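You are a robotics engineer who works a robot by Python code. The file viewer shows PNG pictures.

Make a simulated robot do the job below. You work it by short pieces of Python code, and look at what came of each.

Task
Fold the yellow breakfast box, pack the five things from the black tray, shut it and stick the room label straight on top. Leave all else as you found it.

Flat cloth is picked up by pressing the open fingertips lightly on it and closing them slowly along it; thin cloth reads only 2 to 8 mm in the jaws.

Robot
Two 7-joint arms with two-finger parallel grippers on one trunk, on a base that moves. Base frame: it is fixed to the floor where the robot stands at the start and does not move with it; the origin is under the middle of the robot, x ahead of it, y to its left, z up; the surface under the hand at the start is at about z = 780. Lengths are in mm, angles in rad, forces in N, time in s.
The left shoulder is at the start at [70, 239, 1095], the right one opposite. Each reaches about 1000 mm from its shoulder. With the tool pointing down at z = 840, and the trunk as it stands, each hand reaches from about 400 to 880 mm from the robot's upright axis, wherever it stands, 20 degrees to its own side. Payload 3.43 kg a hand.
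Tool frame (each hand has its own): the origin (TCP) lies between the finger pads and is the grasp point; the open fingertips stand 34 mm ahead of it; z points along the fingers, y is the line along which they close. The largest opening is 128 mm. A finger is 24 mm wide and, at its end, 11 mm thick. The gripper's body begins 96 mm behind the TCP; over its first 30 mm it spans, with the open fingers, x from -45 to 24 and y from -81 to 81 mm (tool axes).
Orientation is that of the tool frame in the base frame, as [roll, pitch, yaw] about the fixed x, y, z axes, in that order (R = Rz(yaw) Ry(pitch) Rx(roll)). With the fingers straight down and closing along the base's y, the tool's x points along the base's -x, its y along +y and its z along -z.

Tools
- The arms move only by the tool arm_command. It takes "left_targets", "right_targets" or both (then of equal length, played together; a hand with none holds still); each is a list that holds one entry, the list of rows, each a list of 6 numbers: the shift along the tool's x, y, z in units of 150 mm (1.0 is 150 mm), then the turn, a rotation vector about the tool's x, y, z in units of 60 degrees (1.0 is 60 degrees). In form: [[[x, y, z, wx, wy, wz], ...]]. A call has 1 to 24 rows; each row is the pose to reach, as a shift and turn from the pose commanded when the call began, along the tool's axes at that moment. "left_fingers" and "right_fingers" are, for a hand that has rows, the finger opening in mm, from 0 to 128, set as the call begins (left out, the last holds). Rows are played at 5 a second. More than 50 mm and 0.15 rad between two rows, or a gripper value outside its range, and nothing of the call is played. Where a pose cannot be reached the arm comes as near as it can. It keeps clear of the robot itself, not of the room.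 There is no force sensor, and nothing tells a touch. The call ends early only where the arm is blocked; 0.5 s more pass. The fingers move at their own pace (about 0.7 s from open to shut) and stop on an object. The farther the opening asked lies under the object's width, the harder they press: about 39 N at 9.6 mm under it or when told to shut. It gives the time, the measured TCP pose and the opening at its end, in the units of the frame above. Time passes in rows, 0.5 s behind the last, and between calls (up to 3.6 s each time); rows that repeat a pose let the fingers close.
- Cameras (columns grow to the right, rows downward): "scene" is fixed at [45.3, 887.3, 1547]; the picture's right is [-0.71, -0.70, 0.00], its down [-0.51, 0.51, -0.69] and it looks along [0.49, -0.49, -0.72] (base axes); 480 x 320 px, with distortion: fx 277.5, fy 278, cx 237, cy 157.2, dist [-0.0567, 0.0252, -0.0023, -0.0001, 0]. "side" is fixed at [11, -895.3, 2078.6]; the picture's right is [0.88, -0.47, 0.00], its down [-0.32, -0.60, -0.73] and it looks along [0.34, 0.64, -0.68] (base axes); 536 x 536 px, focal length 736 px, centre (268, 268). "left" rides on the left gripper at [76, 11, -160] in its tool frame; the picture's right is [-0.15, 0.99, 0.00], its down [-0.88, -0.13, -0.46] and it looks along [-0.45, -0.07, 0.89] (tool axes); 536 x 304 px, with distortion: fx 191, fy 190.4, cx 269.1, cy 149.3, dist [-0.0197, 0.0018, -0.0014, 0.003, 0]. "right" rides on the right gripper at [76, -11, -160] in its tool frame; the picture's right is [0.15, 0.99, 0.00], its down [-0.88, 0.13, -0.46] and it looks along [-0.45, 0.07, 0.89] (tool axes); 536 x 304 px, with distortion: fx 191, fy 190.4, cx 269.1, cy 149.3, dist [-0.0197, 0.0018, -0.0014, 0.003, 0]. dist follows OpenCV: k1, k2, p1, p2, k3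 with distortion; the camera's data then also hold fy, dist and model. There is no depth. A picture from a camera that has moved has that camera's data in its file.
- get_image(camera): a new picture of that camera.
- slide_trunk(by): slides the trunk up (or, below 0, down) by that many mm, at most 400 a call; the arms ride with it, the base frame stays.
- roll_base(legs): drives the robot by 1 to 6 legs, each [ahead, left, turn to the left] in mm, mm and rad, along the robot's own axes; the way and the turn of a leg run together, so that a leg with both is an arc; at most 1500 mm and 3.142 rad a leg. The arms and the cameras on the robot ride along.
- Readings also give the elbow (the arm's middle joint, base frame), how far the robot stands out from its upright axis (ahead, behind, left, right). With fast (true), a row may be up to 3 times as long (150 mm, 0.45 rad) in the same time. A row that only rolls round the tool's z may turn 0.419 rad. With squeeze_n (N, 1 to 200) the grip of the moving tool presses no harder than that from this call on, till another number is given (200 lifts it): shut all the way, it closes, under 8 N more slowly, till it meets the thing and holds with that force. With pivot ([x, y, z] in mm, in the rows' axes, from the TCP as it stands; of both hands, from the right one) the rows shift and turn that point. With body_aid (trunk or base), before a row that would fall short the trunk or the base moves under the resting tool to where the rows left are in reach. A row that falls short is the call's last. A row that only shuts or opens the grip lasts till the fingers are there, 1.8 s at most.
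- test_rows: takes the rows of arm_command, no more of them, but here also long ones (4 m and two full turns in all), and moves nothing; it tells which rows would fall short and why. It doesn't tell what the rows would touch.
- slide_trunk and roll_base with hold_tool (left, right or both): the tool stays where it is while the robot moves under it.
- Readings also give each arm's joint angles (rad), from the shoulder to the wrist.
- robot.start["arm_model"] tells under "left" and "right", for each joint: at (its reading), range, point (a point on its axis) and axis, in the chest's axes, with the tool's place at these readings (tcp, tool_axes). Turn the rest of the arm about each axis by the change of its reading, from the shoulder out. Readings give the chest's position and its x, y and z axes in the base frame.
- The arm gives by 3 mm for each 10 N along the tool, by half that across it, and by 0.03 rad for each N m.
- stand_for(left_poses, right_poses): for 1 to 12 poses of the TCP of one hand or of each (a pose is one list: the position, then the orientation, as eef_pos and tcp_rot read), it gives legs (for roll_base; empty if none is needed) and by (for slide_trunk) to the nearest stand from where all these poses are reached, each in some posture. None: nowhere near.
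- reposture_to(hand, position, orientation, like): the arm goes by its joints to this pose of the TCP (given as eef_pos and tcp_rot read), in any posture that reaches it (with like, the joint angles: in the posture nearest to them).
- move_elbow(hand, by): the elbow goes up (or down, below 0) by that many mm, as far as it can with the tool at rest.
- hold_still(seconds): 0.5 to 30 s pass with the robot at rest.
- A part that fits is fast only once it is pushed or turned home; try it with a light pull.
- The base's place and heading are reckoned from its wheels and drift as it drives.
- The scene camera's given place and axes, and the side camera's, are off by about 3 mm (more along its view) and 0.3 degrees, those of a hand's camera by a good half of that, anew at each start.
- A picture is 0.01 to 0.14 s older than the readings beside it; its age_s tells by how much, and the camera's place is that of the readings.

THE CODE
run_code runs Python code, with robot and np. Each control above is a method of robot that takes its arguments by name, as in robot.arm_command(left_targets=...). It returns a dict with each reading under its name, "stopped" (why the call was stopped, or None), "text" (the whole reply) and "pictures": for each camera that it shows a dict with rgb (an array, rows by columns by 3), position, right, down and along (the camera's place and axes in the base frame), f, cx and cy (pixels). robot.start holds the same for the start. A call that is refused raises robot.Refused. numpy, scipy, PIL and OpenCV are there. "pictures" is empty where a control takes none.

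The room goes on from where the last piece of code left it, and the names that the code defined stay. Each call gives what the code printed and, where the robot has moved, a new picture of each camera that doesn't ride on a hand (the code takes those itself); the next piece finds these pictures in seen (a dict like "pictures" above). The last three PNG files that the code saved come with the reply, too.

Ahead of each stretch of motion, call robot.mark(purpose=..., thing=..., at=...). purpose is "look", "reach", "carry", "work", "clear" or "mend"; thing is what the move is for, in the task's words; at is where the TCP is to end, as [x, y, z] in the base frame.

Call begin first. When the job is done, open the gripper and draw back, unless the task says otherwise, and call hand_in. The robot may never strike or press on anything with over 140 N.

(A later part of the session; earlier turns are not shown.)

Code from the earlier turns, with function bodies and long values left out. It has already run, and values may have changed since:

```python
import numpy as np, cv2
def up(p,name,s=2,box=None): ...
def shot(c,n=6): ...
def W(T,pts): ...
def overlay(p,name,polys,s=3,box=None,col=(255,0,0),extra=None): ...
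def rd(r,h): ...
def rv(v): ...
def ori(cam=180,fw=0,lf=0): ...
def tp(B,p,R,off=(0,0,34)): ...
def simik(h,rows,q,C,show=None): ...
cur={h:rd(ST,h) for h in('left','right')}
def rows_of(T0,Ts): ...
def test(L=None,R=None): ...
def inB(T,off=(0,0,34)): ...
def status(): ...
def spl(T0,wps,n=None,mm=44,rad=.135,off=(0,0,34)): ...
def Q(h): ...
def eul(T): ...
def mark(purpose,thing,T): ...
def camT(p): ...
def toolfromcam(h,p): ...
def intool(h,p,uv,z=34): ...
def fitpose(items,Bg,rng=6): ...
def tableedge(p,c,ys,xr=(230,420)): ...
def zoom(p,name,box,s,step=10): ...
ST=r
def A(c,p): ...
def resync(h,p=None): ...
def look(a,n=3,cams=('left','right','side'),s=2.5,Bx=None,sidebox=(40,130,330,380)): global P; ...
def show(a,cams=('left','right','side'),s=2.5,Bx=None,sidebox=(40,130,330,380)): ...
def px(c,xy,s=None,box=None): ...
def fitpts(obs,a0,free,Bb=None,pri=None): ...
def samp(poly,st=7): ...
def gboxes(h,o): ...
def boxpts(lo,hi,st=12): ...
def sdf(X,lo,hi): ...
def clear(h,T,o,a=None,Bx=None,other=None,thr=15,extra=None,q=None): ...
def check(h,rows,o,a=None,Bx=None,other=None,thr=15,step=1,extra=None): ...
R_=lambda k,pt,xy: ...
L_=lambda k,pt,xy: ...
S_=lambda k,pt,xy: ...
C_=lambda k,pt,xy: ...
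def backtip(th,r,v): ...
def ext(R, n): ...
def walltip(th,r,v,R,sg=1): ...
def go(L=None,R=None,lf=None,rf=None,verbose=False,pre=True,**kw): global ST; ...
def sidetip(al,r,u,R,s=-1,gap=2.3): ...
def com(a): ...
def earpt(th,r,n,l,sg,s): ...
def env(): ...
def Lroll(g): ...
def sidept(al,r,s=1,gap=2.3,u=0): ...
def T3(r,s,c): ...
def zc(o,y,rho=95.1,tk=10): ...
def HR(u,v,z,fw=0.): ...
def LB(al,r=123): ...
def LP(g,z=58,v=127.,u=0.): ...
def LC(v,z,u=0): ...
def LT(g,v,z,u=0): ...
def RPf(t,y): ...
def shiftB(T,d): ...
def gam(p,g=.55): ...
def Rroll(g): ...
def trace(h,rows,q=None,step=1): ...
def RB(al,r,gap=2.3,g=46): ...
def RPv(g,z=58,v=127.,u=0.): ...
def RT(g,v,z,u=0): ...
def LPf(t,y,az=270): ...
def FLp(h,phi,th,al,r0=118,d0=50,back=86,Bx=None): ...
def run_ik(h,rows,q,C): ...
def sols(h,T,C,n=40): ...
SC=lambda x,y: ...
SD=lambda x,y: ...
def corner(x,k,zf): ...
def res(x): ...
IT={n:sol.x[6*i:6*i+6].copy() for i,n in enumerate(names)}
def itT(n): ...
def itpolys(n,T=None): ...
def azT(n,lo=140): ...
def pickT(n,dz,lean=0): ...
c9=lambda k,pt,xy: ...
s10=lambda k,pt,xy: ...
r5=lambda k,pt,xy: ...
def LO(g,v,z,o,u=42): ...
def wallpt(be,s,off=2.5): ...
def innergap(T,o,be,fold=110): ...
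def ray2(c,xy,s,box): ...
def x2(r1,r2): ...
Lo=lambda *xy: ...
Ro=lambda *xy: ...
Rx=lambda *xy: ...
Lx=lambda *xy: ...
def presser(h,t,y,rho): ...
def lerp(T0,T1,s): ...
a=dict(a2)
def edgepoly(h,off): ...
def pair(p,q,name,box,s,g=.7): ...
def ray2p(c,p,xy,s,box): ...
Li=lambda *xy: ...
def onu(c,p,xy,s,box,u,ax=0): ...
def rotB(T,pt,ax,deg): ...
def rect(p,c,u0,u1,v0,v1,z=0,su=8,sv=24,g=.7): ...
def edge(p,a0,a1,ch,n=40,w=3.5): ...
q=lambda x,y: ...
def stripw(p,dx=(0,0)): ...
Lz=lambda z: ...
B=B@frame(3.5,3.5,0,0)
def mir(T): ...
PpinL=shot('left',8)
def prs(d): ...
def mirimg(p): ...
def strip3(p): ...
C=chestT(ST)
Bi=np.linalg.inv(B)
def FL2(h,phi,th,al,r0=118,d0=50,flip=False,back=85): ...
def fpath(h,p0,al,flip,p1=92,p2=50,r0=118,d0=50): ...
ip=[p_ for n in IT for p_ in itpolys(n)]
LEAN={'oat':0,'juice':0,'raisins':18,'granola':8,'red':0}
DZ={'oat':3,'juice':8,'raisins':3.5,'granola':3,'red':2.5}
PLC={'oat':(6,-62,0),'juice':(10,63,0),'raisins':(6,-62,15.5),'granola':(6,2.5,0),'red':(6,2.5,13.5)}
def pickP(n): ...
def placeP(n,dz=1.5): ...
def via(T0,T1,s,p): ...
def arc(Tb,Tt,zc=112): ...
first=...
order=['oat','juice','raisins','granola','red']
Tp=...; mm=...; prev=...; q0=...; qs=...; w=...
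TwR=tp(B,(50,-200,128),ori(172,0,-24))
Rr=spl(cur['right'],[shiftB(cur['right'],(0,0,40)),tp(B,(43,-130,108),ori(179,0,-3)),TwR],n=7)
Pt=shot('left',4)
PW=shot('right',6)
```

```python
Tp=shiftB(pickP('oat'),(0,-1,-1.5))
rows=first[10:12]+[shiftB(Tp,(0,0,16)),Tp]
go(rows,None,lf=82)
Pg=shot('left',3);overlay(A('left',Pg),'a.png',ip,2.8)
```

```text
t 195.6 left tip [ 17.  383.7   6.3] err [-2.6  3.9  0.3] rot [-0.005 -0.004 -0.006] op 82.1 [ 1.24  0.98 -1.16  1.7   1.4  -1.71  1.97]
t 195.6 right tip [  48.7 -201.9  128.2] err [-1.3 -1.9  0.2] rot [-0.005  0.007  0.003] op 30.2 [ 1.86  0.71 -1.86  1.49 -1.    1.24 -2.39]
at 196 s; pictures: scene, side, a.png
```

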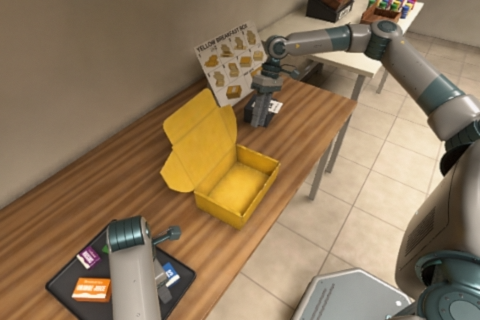

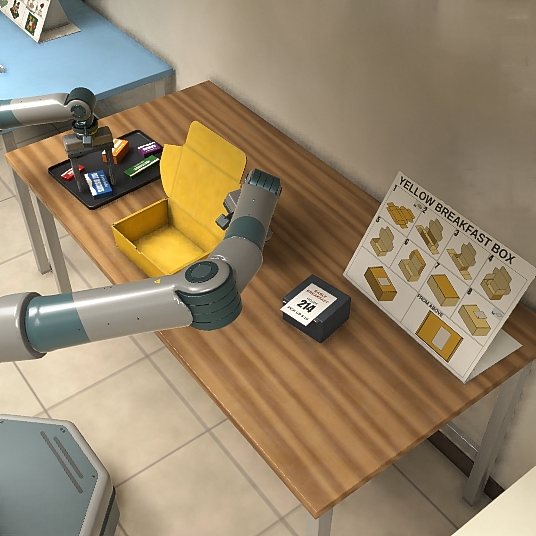

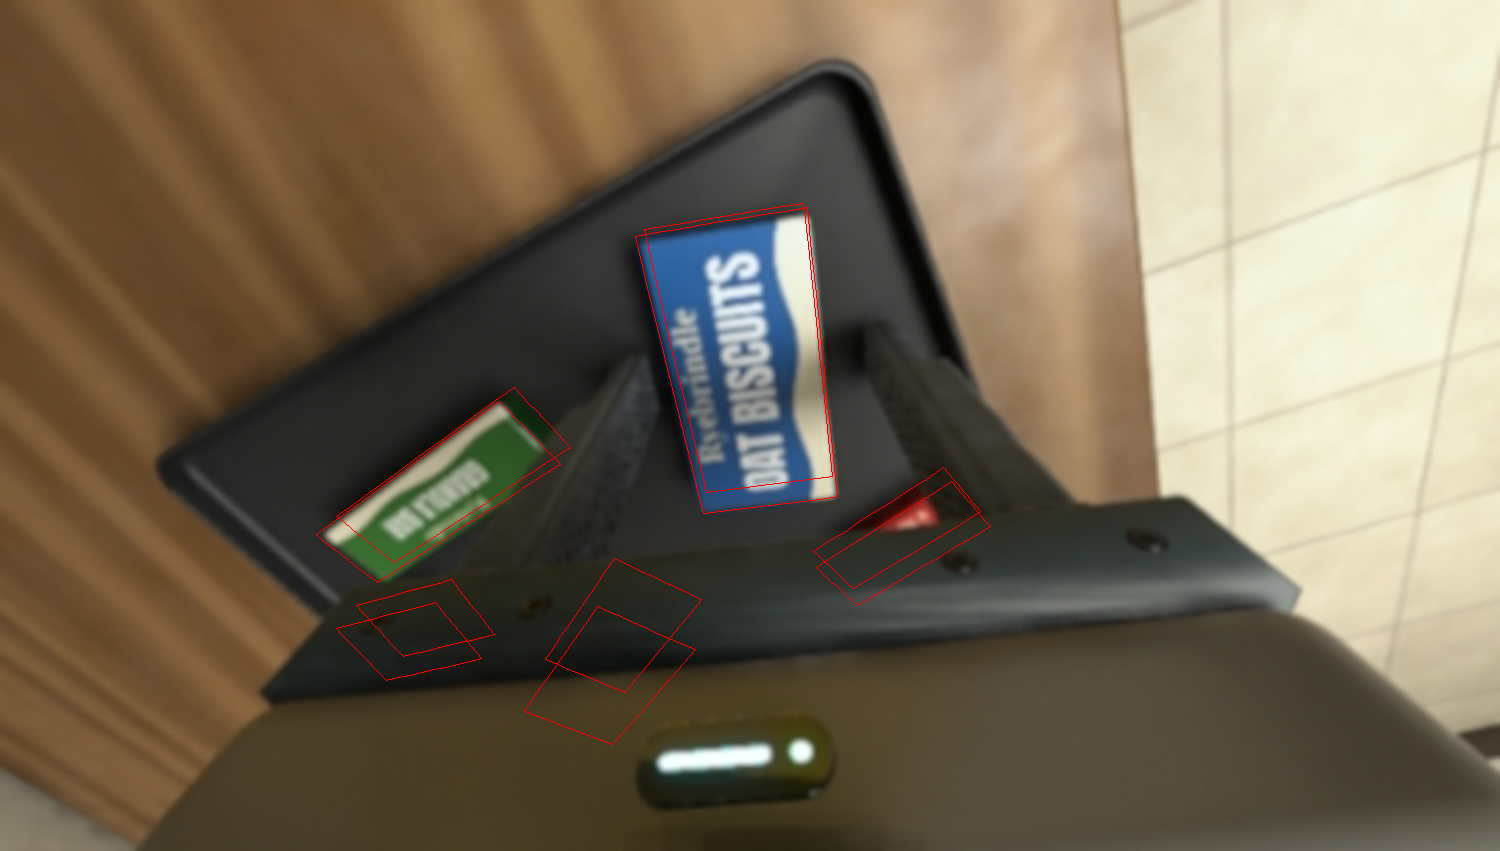

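```python
def grip_carry(n,place_dz=1.0):
    go([cur['left']],None,lf=0,squeeze_n=20)
    w=ST['left_opening'];print('width',w)
    if w<IT[n][4]-8: print('no grip');return False
    dz=inB(rd(ST,'left'))[2]-4.5
    Tq=tp(B,np.array(PLC[n])+[1,0,dz+place_dz],ori(180,LEAN[n],0))
    wp=arc(Tq,cur['left'])[::-1]
    rows=spl(cur['left'],wp+[Tq],rad=.14,mm=46)
    rows=rows[:-1]+[lerp(rows[-2],rows[-1],.68),rows[-1]]
    mark('carry',NAME[n],Tq);go(rows,None);return True
NAME={'oat':'oat biscuits','juice':'orange juice','raisins':'raisins','granola':'granola bar','red':'red bar'}
grip_carry('oat')
look(None,3,('left','right'))
```

```text
t 197.3 left tip [ 16.8 383.7   6.5] err [-2.8  3.9  0.5] rot [-0.006 -0.002 -0.006] op 54.7 [ 1.24  0.98 -1.16  1.7   1.4  -1.71  1.97]
t 197.3 right tip [  48.7 -201.8  128.4] err [-1.3 -1.8  0.4] rot [-0.005  0.007  0.003] op 30.2 [ 1.86  0.71 -1.86  1.49 -1.    1.24 -2.39]
width 54.7
t 200.8 left tip [  5.2 -64.1   4.8] err [-1.8 -2.1  1.8] rot [-0.003  0.003  0.001] op 54.4 [ 1.49  0.15 -1.53  1.46  1.49 -1.58  1.35]
t 200.8 right tip [  49.3 -202.   127.7] err [-0.7 -2.  -0.3] rot [-0.001  0.004  0.003] op 30.2 [ 1.87  0.71 -1.87  1.49 -1.    1.24 -2.39]
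at 201 s; pictures: scene, side, a.png, b.png
```

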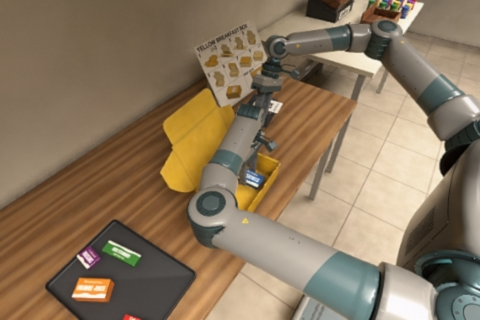

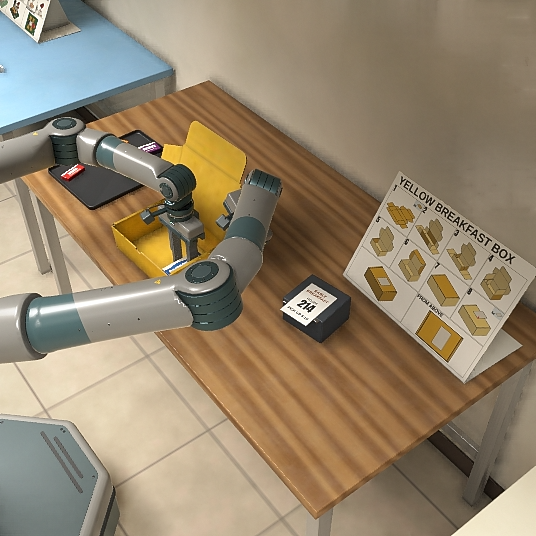

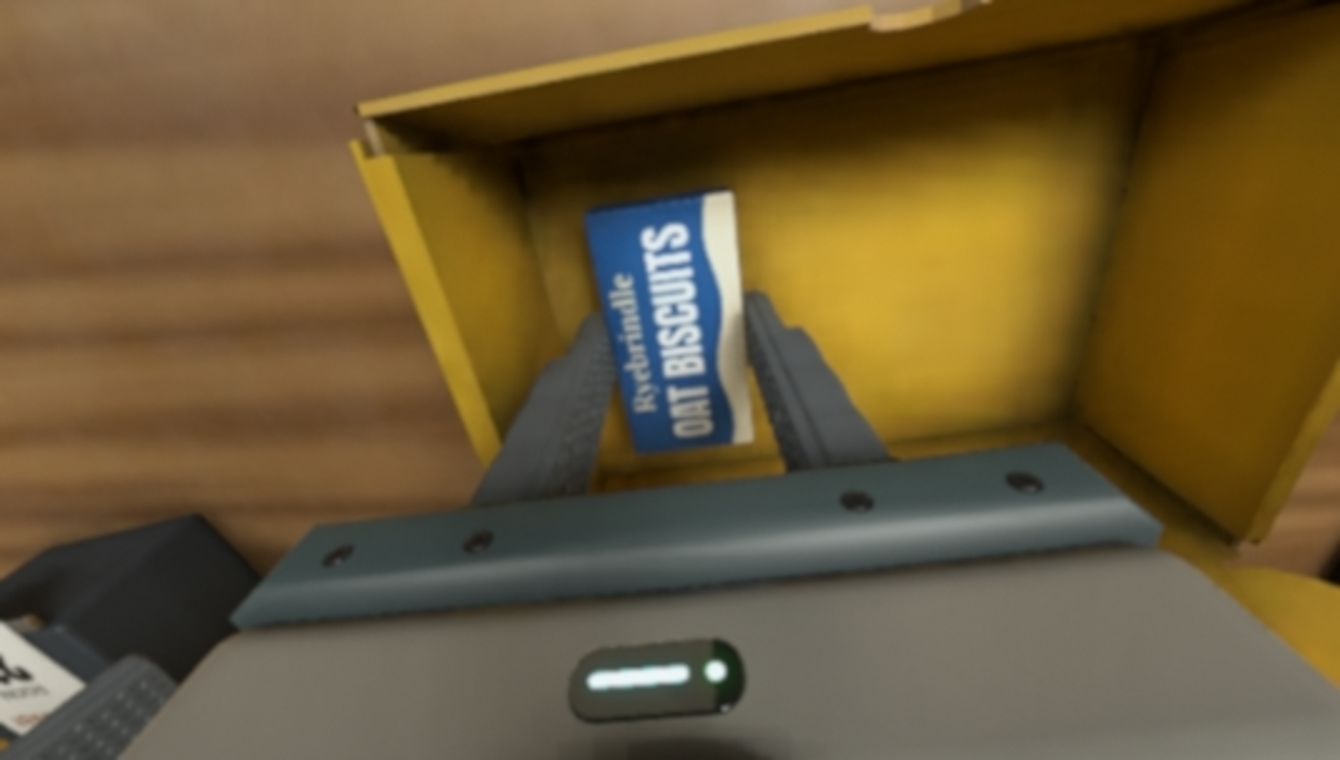

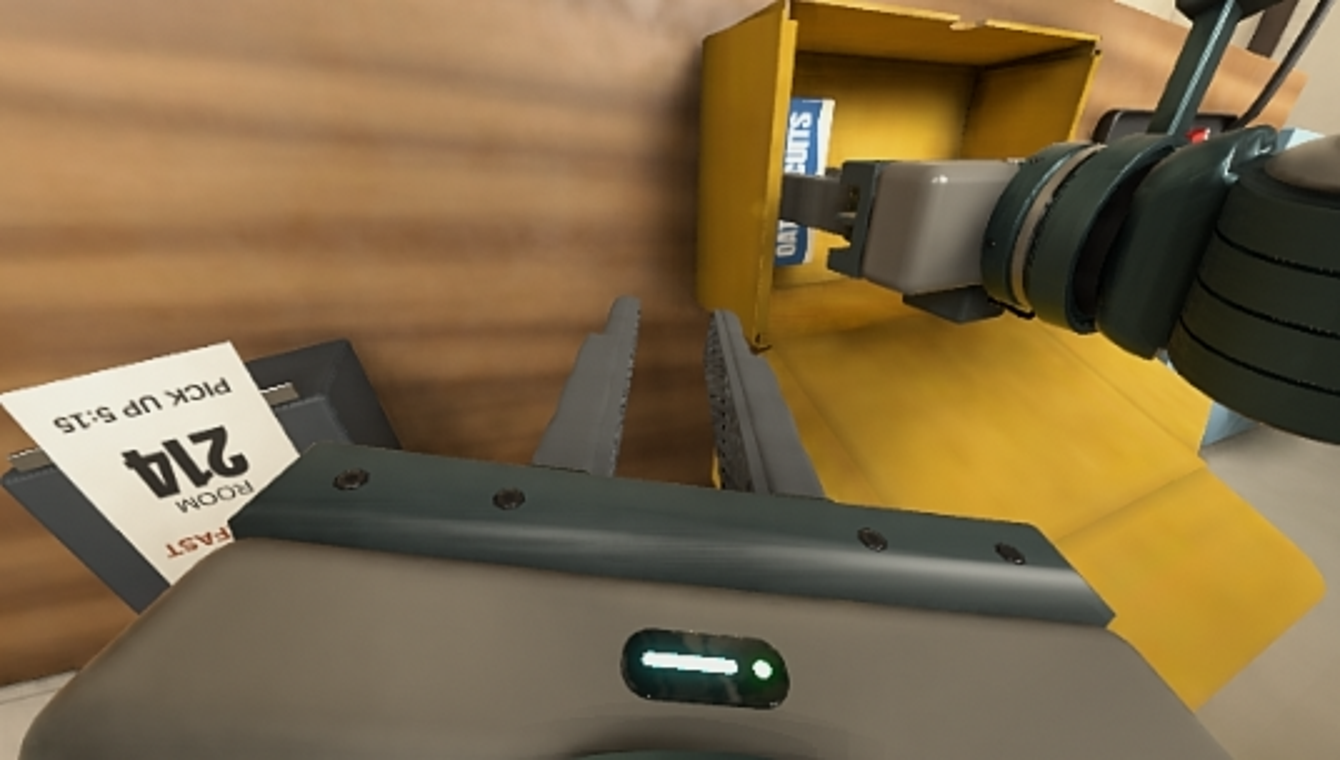

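```python
def release_reach(n,nxt,o,corr=(1.5,-2.5,-1.2)):
    mark('clear',NAME[n],cur['left']);go([cur['left']],None,lf=o)
    Tp=shiftB(pickP(nxt),corr)
    rows=spl(cur['left'],arc(cur['left'],Tp)+[Tp],rad=.14,mm=46)
    rows=rows[:-1]+[lerp(rows[-2],rows[-1],.68),rows[-1]]
    mark('reach',NAME[nxt],Tp);go(rows,None)
release_reach('oat','juice',68)
Pg=shot('left',3);overlay(A('left',Pg),'a.png',ip,2.8);up(shot('right',3),'b.png',2.5)
```

```text
t 202.4 left tip [  4.3 -63.8   2. ] err [-2.7 -1.8 -1. ] rot [ 0.002 -0.003 -0.001] op 68.4 [ 1.49  0.15 -1.54  1.47  1.48 -1.58  1.36]
t 202.4 right tip [  49.8 -202.2  127.5] err [-0.2 -2.2 -0.5] rot [-0.001  0.004  0.003] op 30.2 [ 1.87  0.71 -1.87  1.49 -1.    1.24 -2.39]
t 206.2 left tip [147.1 486.3   9.7] err [ 0.8  6.2 -1.6] rot [-0.002  0.001 -0.   ] op 68.4 [ 1.48  0.79 -1.43  0.93  1.48 -1.58  0.72]
t 206.2 right tip [  48.7 -201.5  129.8] err [-1.3 -1.5  1.8] rot [-0.005  0.005  0.005] op 30.2 [ 1.87  0.71 -1.87  1.49 -1.    1.24 -2.39]
at 206 s; pictures: scene, side, a.png, b.png
```

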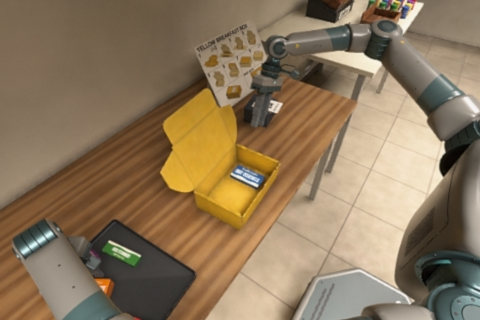

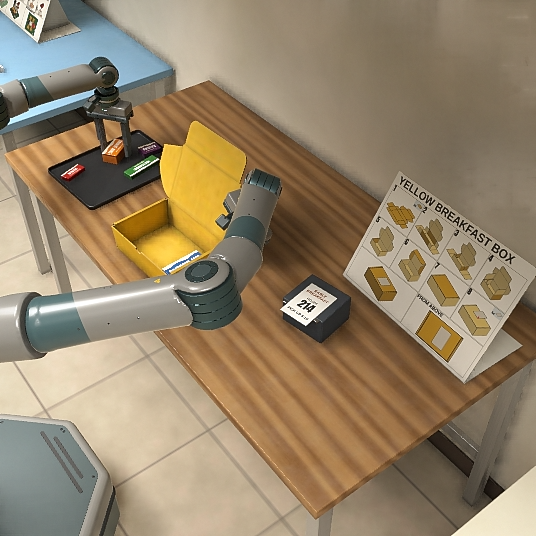

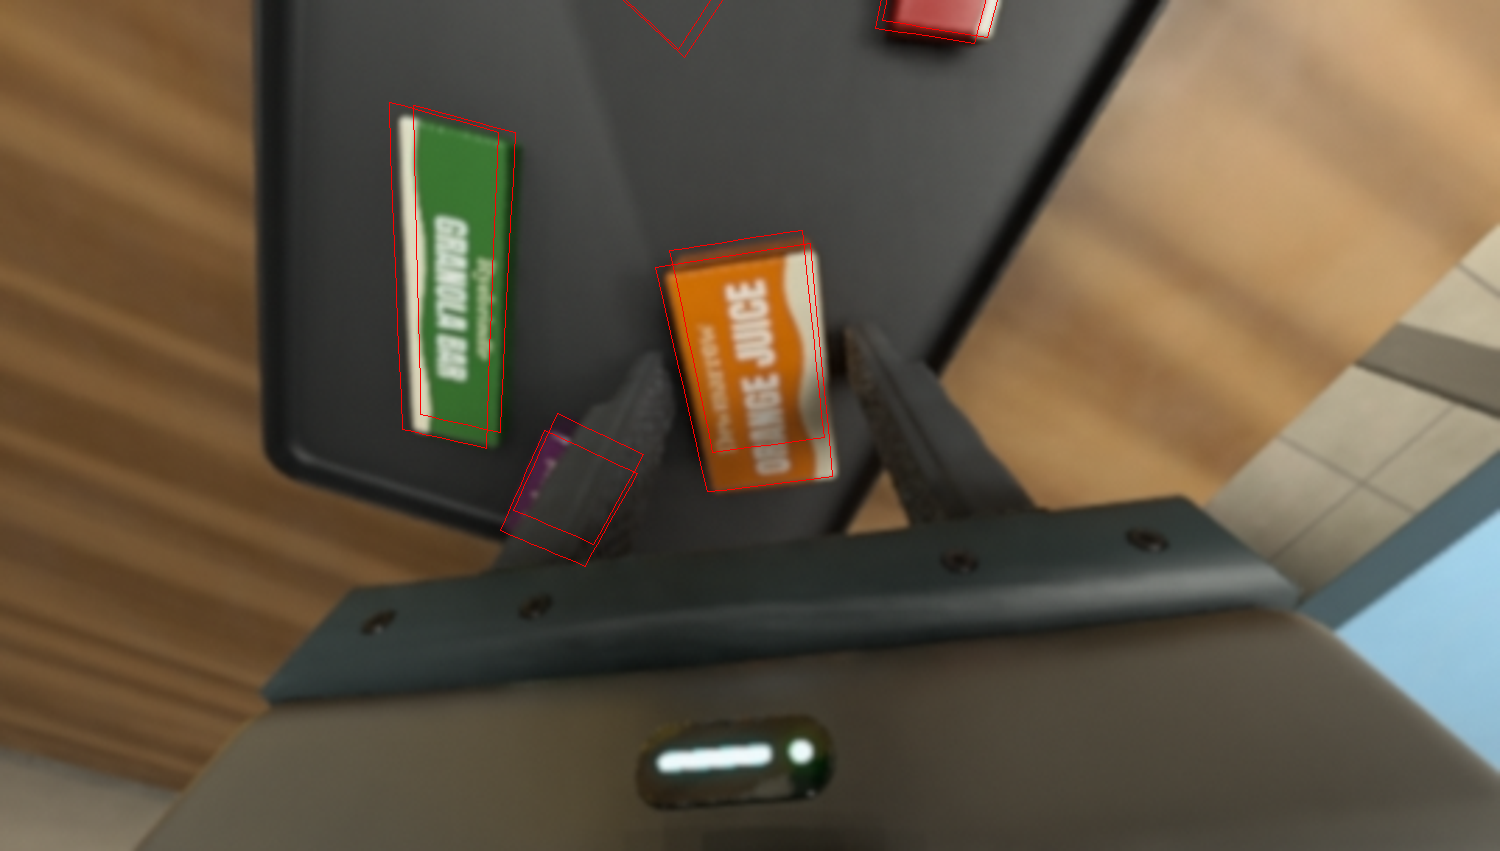

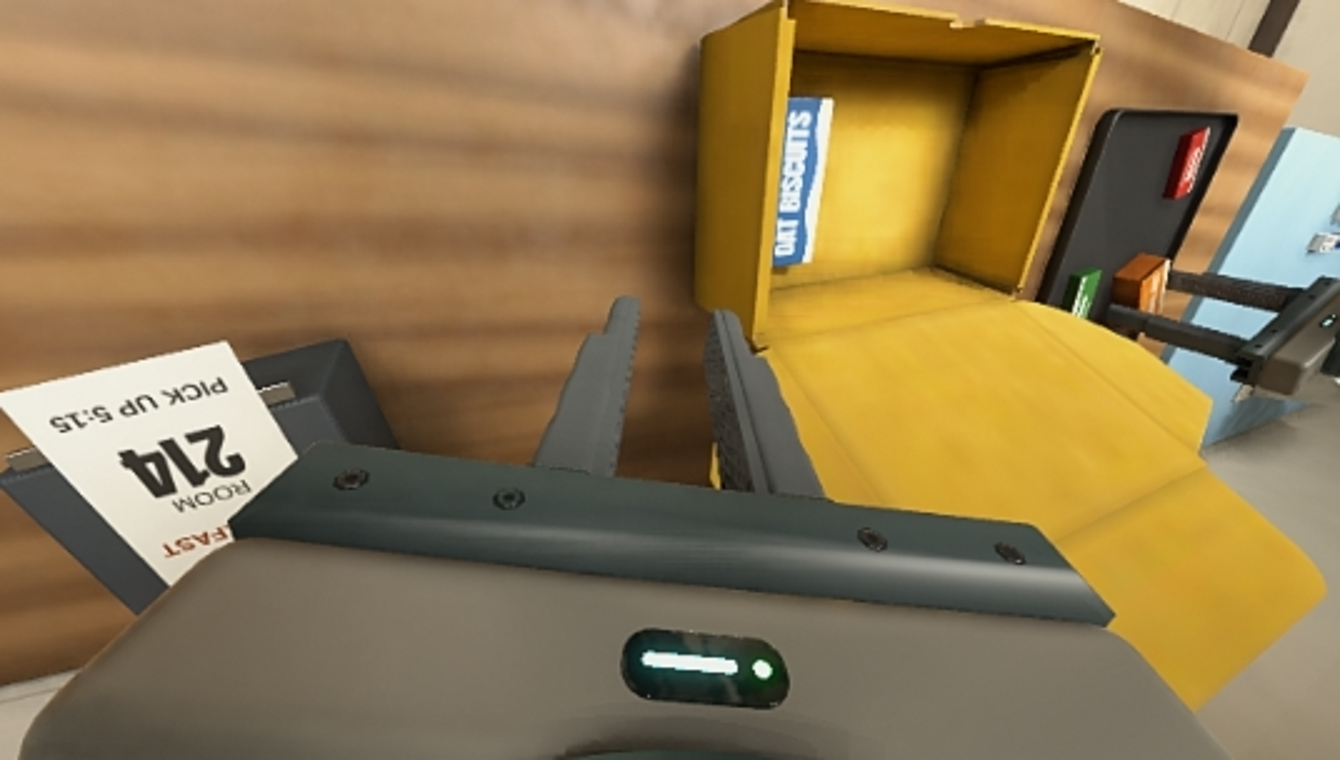

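```python
grip_carry('juice',place_dz=0.5)
look(None,3,('left',))
```

```text
t 208.3 left tip [147.1 484.   10.8] err [ 0.7  3.9 -0.5] rot [-0.003  0.003 -0.   ] op 47.6 [ 1.48  0.79 -1.43  0.93  1.48 -1.59  0.72]
t 208.3 right tip [  48.8 -201.5  129.6] err [-1.2 -1.5  1.6] rot [-0.005  0.005  0.005] op 30.2 [ 1.87  0.71 -1.87  1.49 -1.    1.24 -2.39]
width 47.6
t 211.5 left tip [ 9.6 62.1  7.8] err [-1.4 -0.9  1. ] rot [-0.002  0.    -0.003] op 47.8 [ 1.49  0.42 -1.51  1.66  1.5  -1.6   1.28]
t 211.5 right tip [  49.6 -202.5  129.2] err [-0.4 -2.5  1.2] rot [-0.004  0.005  0.004] op 30.2 [ 1.87  0.71 -1.87  1.48 -1.    1.24 -2.39]
at 211 s; pictures: scene, side, a.png
```

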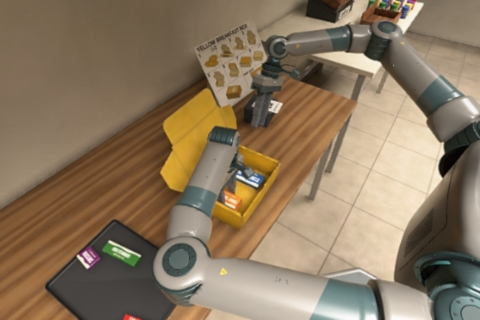

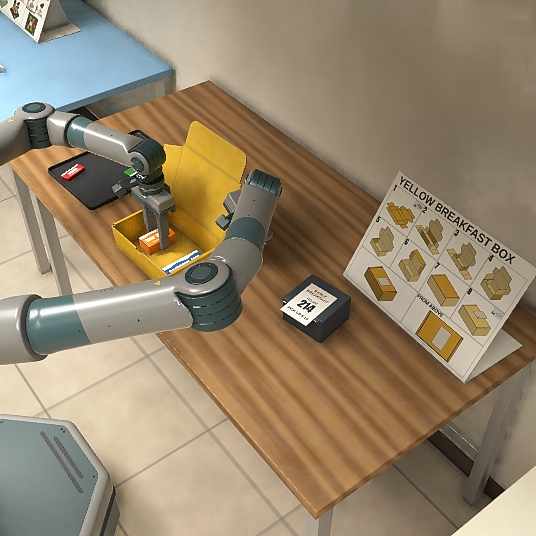

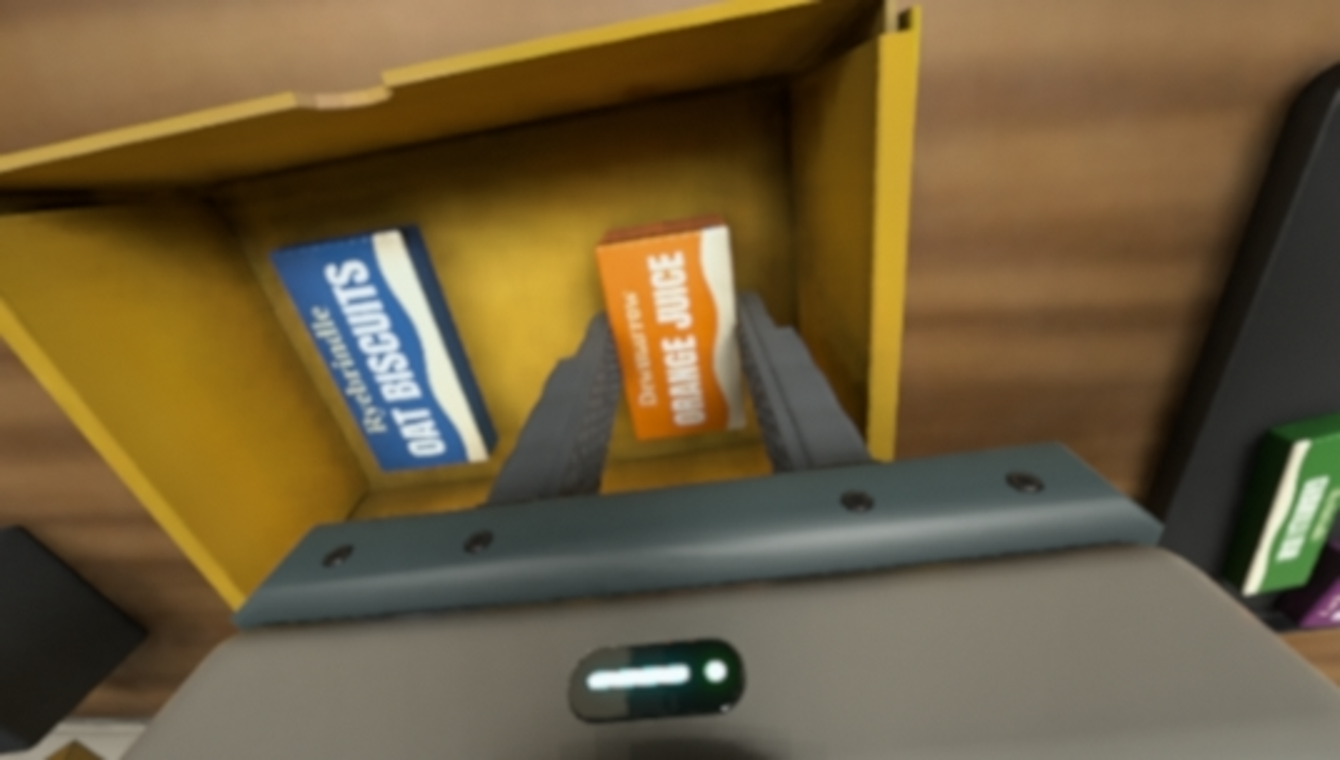

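```python
LEAN['granola']=4
release_reach('juice','granola',60,corr=(2,-1,-0.5))
Pg=shot('left',3);overlay(A('left',Pg),'a.png',ip,2.8)
```

```text
t 212.9 left tip [11.5 65.3  4.7] err [ 0.5  2.3 -2.1] rot [-0.     0.001 -0.003] op 59.6 [ 1.48  0.43 -1.51  1.66  1.49 -1.6   1.27]
t 212.9 right tip [  49.9 -201.8  129.3] err [-0.1 -1.8  1.3] rot [-0.004  0.005  0.004] op 30.2 [ 1.87  0.71 -1.87  1.48 -1.    1.24 -2.39]
t 216.5 left tip [164.7 372.2   8. ] err [-1.2  1.2  1. ] rot [ 0.    -0.    -0.004] op 59.6 [ 1.48  0.71 -1.46  1.13  1.44 -1.53  0.59]
t 216.5 right tip [  49.4 -201.3  128.2] err [-0.6 -1.3  0.2] rot [-0.005  0.006  0.004] op 30.2 [ 1.86  0.71 -1.85  1.48 -1.01  1.25 -2.38]
at 216 s; pictures: scene, side, a.png
```

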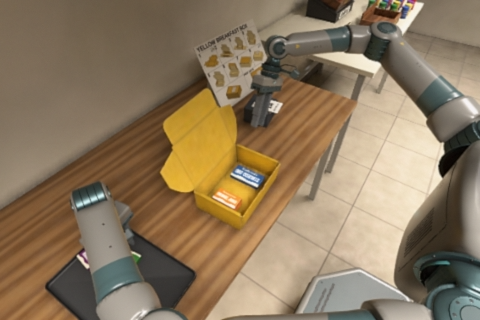

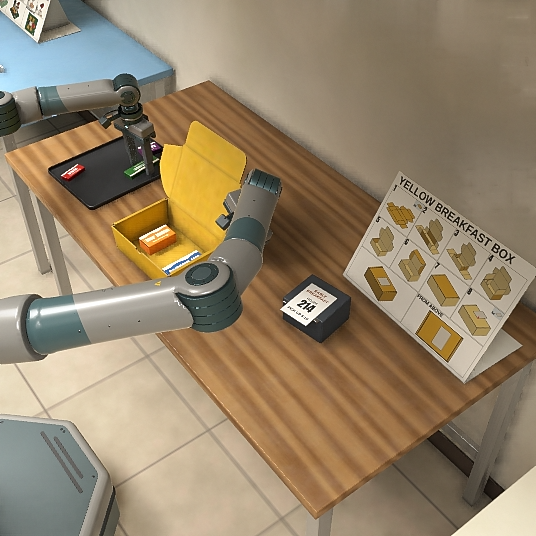

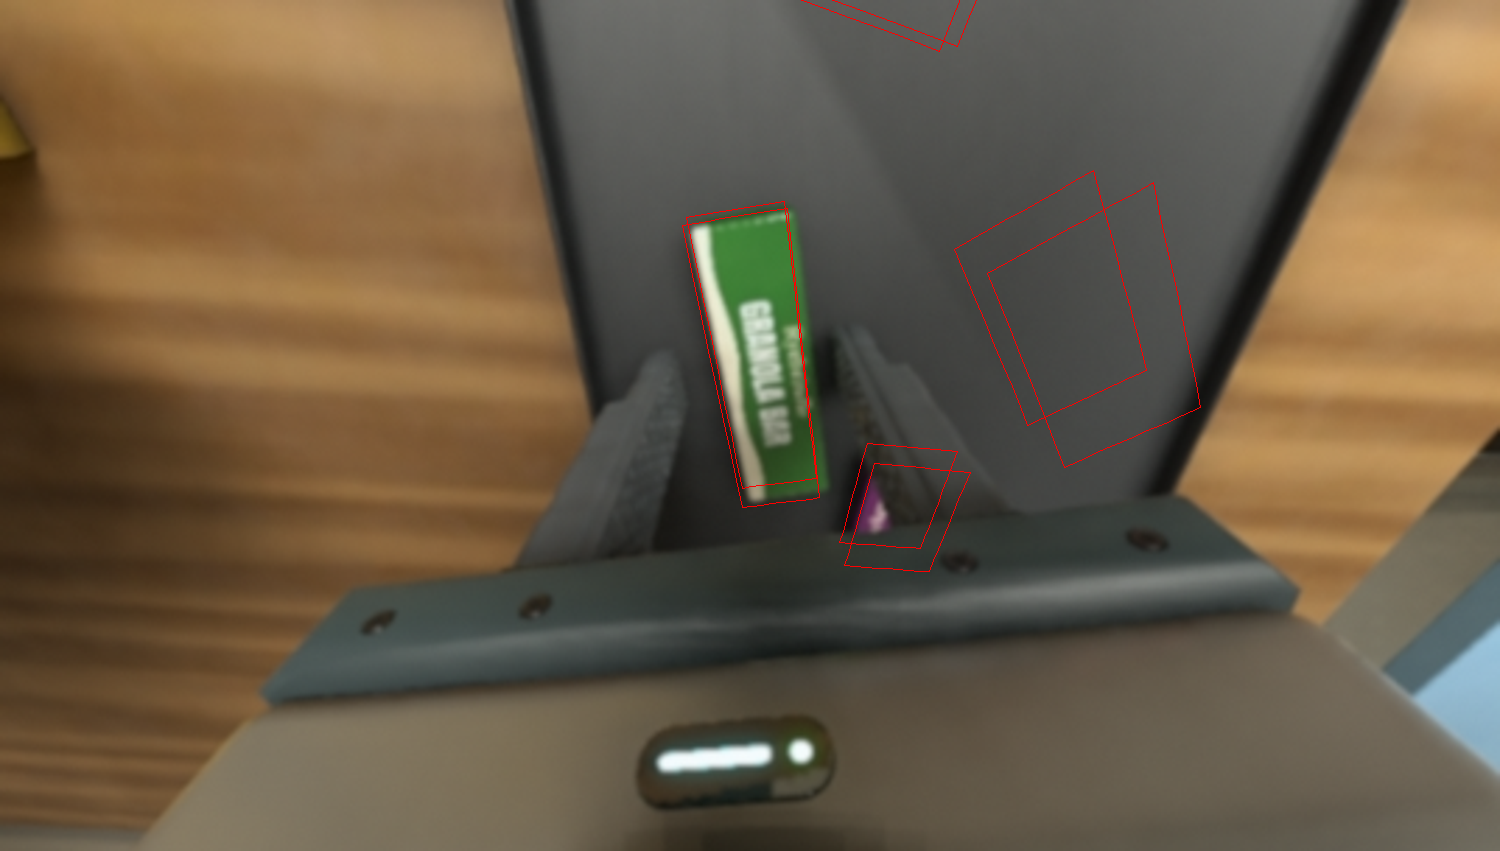

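```python
def arc(Tb,Tt,zc=112):
    "waypoints from a pose in the box to a pose on the tray"
    pb,pt_=inB(Tb),inB(Tt)
    w=[shiftB(Tb,(0,0,max(22,42-pb[2])))]
    if pb[1]<20: w+=[via(Tb,Tt,.03,(pb[0],pb[1]+.27*(70-pb[1]),88))]
    w+=[via(Tb,Tt,.12,(pb[0]+2,max(72,pb[1]+9),zc-2)),via(Tb,Tt,.35,(pb[0]+.12*(pt_[0]-pb[0]),160,zc+6)),via(Tb,Tt,.68,(pb[0]+.45*(pt_[0]-pb[0]),275,zc-4)),
        via(Tb,Tt,.97,(pb[0]+.95*(pt_[0]-pb[0]),pt_[1]-14,66)),shiftB(Tt,(0,0,28))]
    return w
PLC['granola']=(5,2,0)
grip_carry('granola',place_dz=0.5)
look(None,3,('left',))
```

```text
t 217.8 left tip [165.1 372.    8.4] err [-0.8  1.1  1.4] rot [-0.004  0.002 -0.001] op 33.4 [ 1.48  0.71 -1.45  1.12  1.45 -1.53  0.59]
t 217.8 right tip [  49.4 -201.3  128.1] err [-0.6 -1.3  0.1] rot [-0.005  0.006  0.004] op 30.2 [ 1.86  0.71 -1.85  1.48 -1.01  1.25 -2.38]
width 33.4
t 220.9 left tip [2.8 1.7 6. ] err [-3.2 -0.3  1.6] rot [-0.002 -0.    -0.001] op 33.3 [ 1.48  0.31 -1.52  1.66  1.41 -1.59  1.4 ]
t 220.9 right tip [  49.2 -201.8  129. ] err [-0.8 -1.8  1. ] rot [-0.004  0.004  0.004] op 30.2 [ 1.86  0.71 -1.86  1.49 -1.01  1.24 -2.38]
at 221 s; pictures: scene, side, a.png
```

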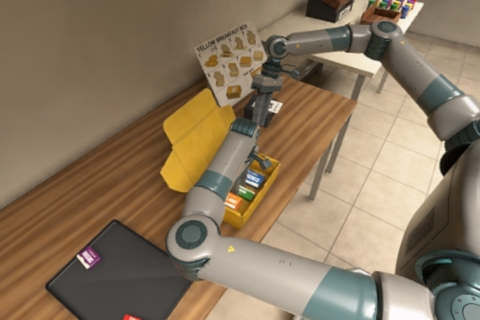

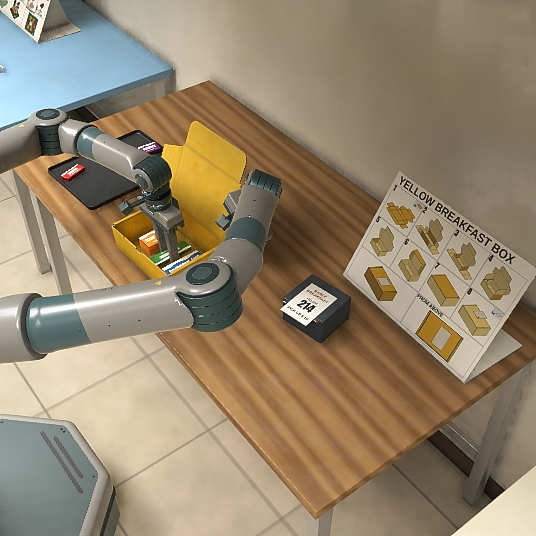

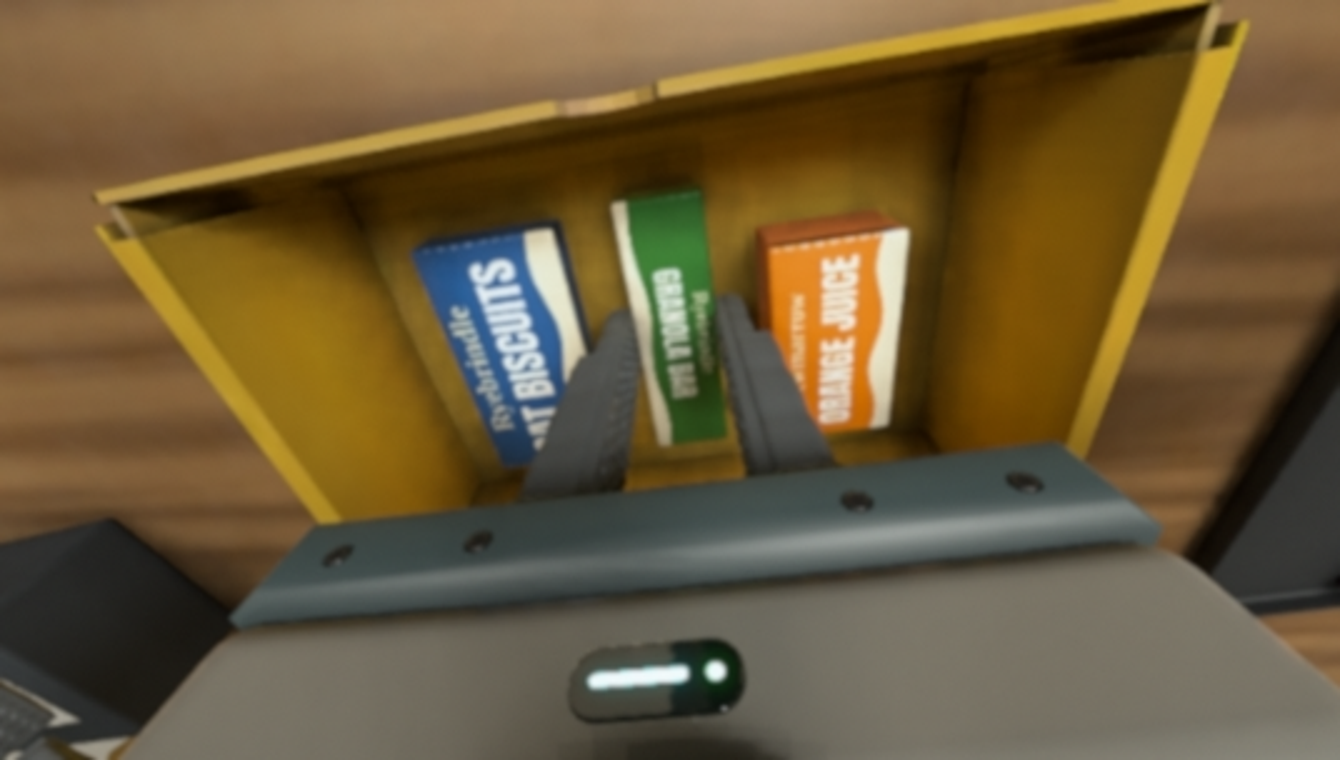

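```python
release_reach('granola','red',47,corr=(1.5,-2,-0.5))
Pg=shot('left',3);overlay(A('left',Pg),'a.png',ip,2.8)
```

```text
t 222.3 left tip [2.5 3.  4.3] err [-3.5  1.  -0.1] rot [-0.    -0.    -0.001] op 47.2 [ 1.48  0.31 -1.52  1.67  1.41 -1.59  1.4 ]
t 222.3 right tip [  49.7 -201.9  128.6] err [-0.3 -1.9  0.6] rot [-0.004  0.004  0.004] op 30.2 [ 1.86  0.71 -1.86  1.49 -1.01  1.24 -2.38]
t 226.5 left tip [ -1.2 482.2   6.5] err [1.8 1.2 0. ] rot [-0.004 -0.005 -0.005] op 47.2 [ 1.43  1.16 -1.44  1.63  1.51 -1.57  0.77]
t 226.5 right tip [  49.4 -201.4  129.6] err [-0.6 -1.4  1.6] rot [-0.004  0.005  0.005] op 30.2 [ 1.86  0.71 -1.86  1.48 -1.    1.24 -2.39]
at 227 s; pictures: scene, side, a.png
```

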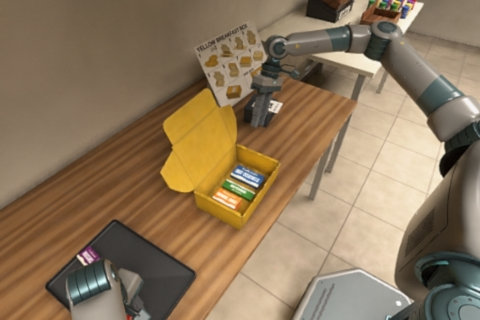

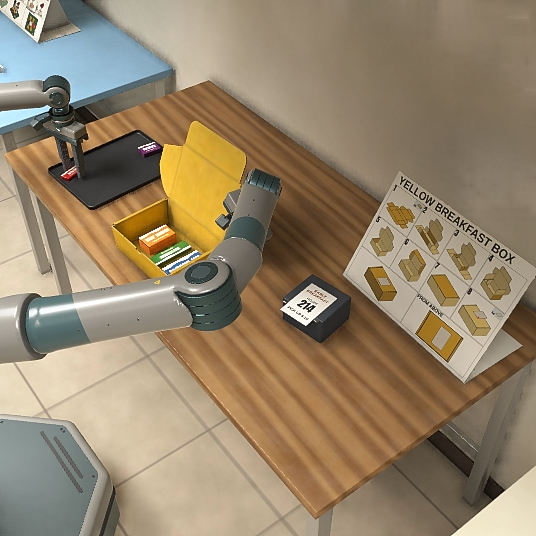

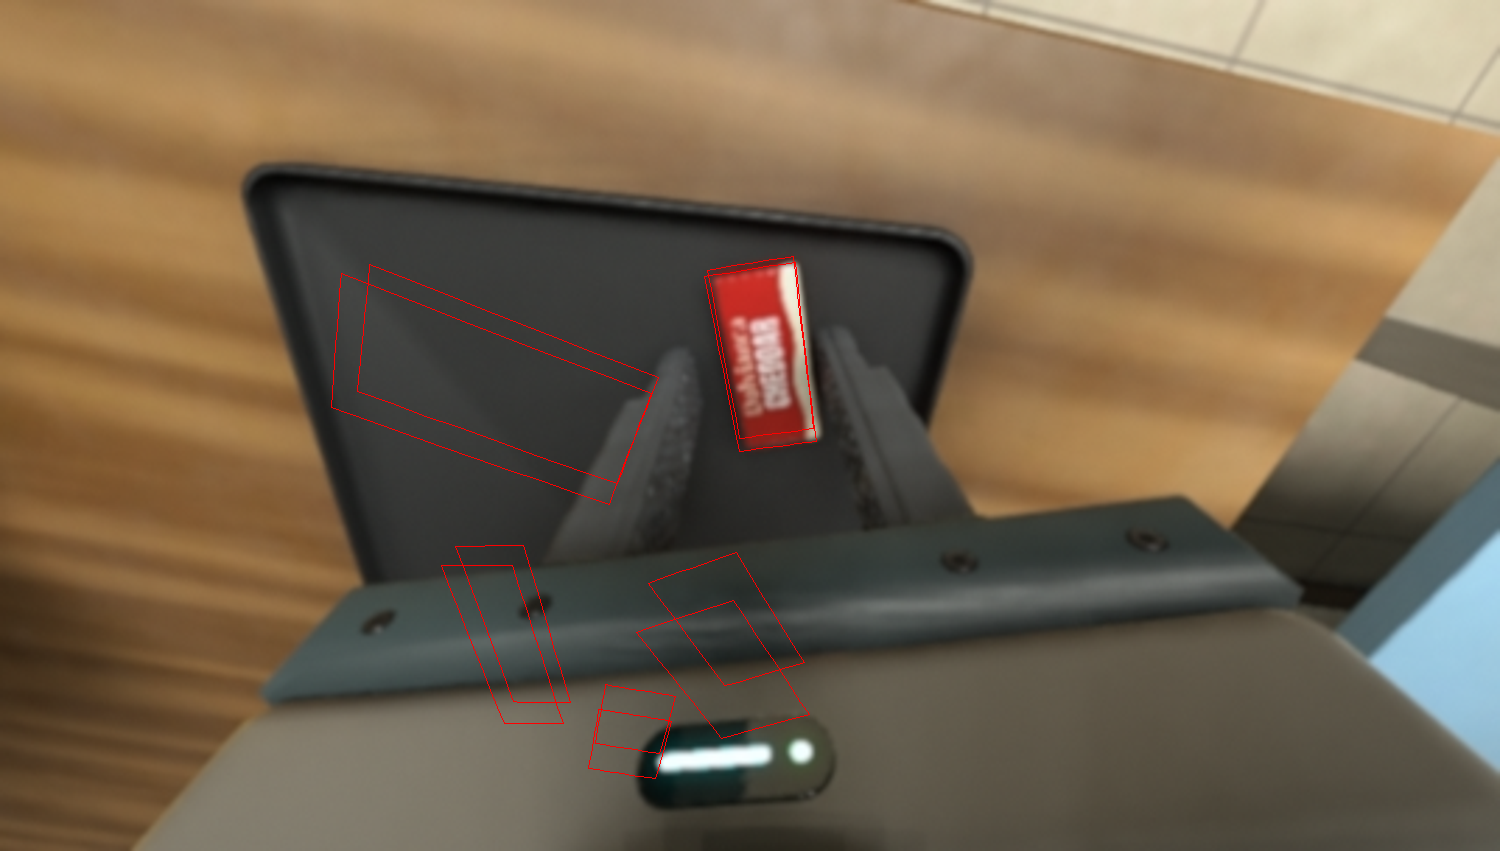

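```python
NAME['red']='cheddar';PLC['red']=(5,-60,15.5)
grip_carry('red',place_dz=1.0)
look(None,3,('left','right'))
```

```text
t 227.9 left tip [  1.6 481.6   7. ] err [4.6 0.5 0.5] rot [-0.007 -0.002 -0.007] op 29.3 [ 1.43  1.16 -1.44  1.63  1.52 -1.57  0.77]
t 227.9 right tip [  49.3 -201.3  129.6] err [-0.7 -1.3  1.6] rot [-0.004  0.005  0.005] op 30.2 [ 1.86  0.71 -1.86  1.48 -1.    1.24 -2.39]
width 29.3
t 231.6 left tip [  3.5 -59.5  24.3] err [-2.5  0.5  5.3] rot [-0.003  0.003 -0.   ] op 29.3 [ 1.52  0.16 -1.5   1.47  1.51 -1.62  1.36]
t 231.6 right tip [  49.2 -202.7  129.2] err [-0.8 -2.7  1.2] rot [-0.002  0.005  0.002] op 30.2 [ 1.86  0.71 -1.85  1.48 -1.01  1.25 -2.38]
at 232 s; pictures: scene, side, a.png, b.png
```

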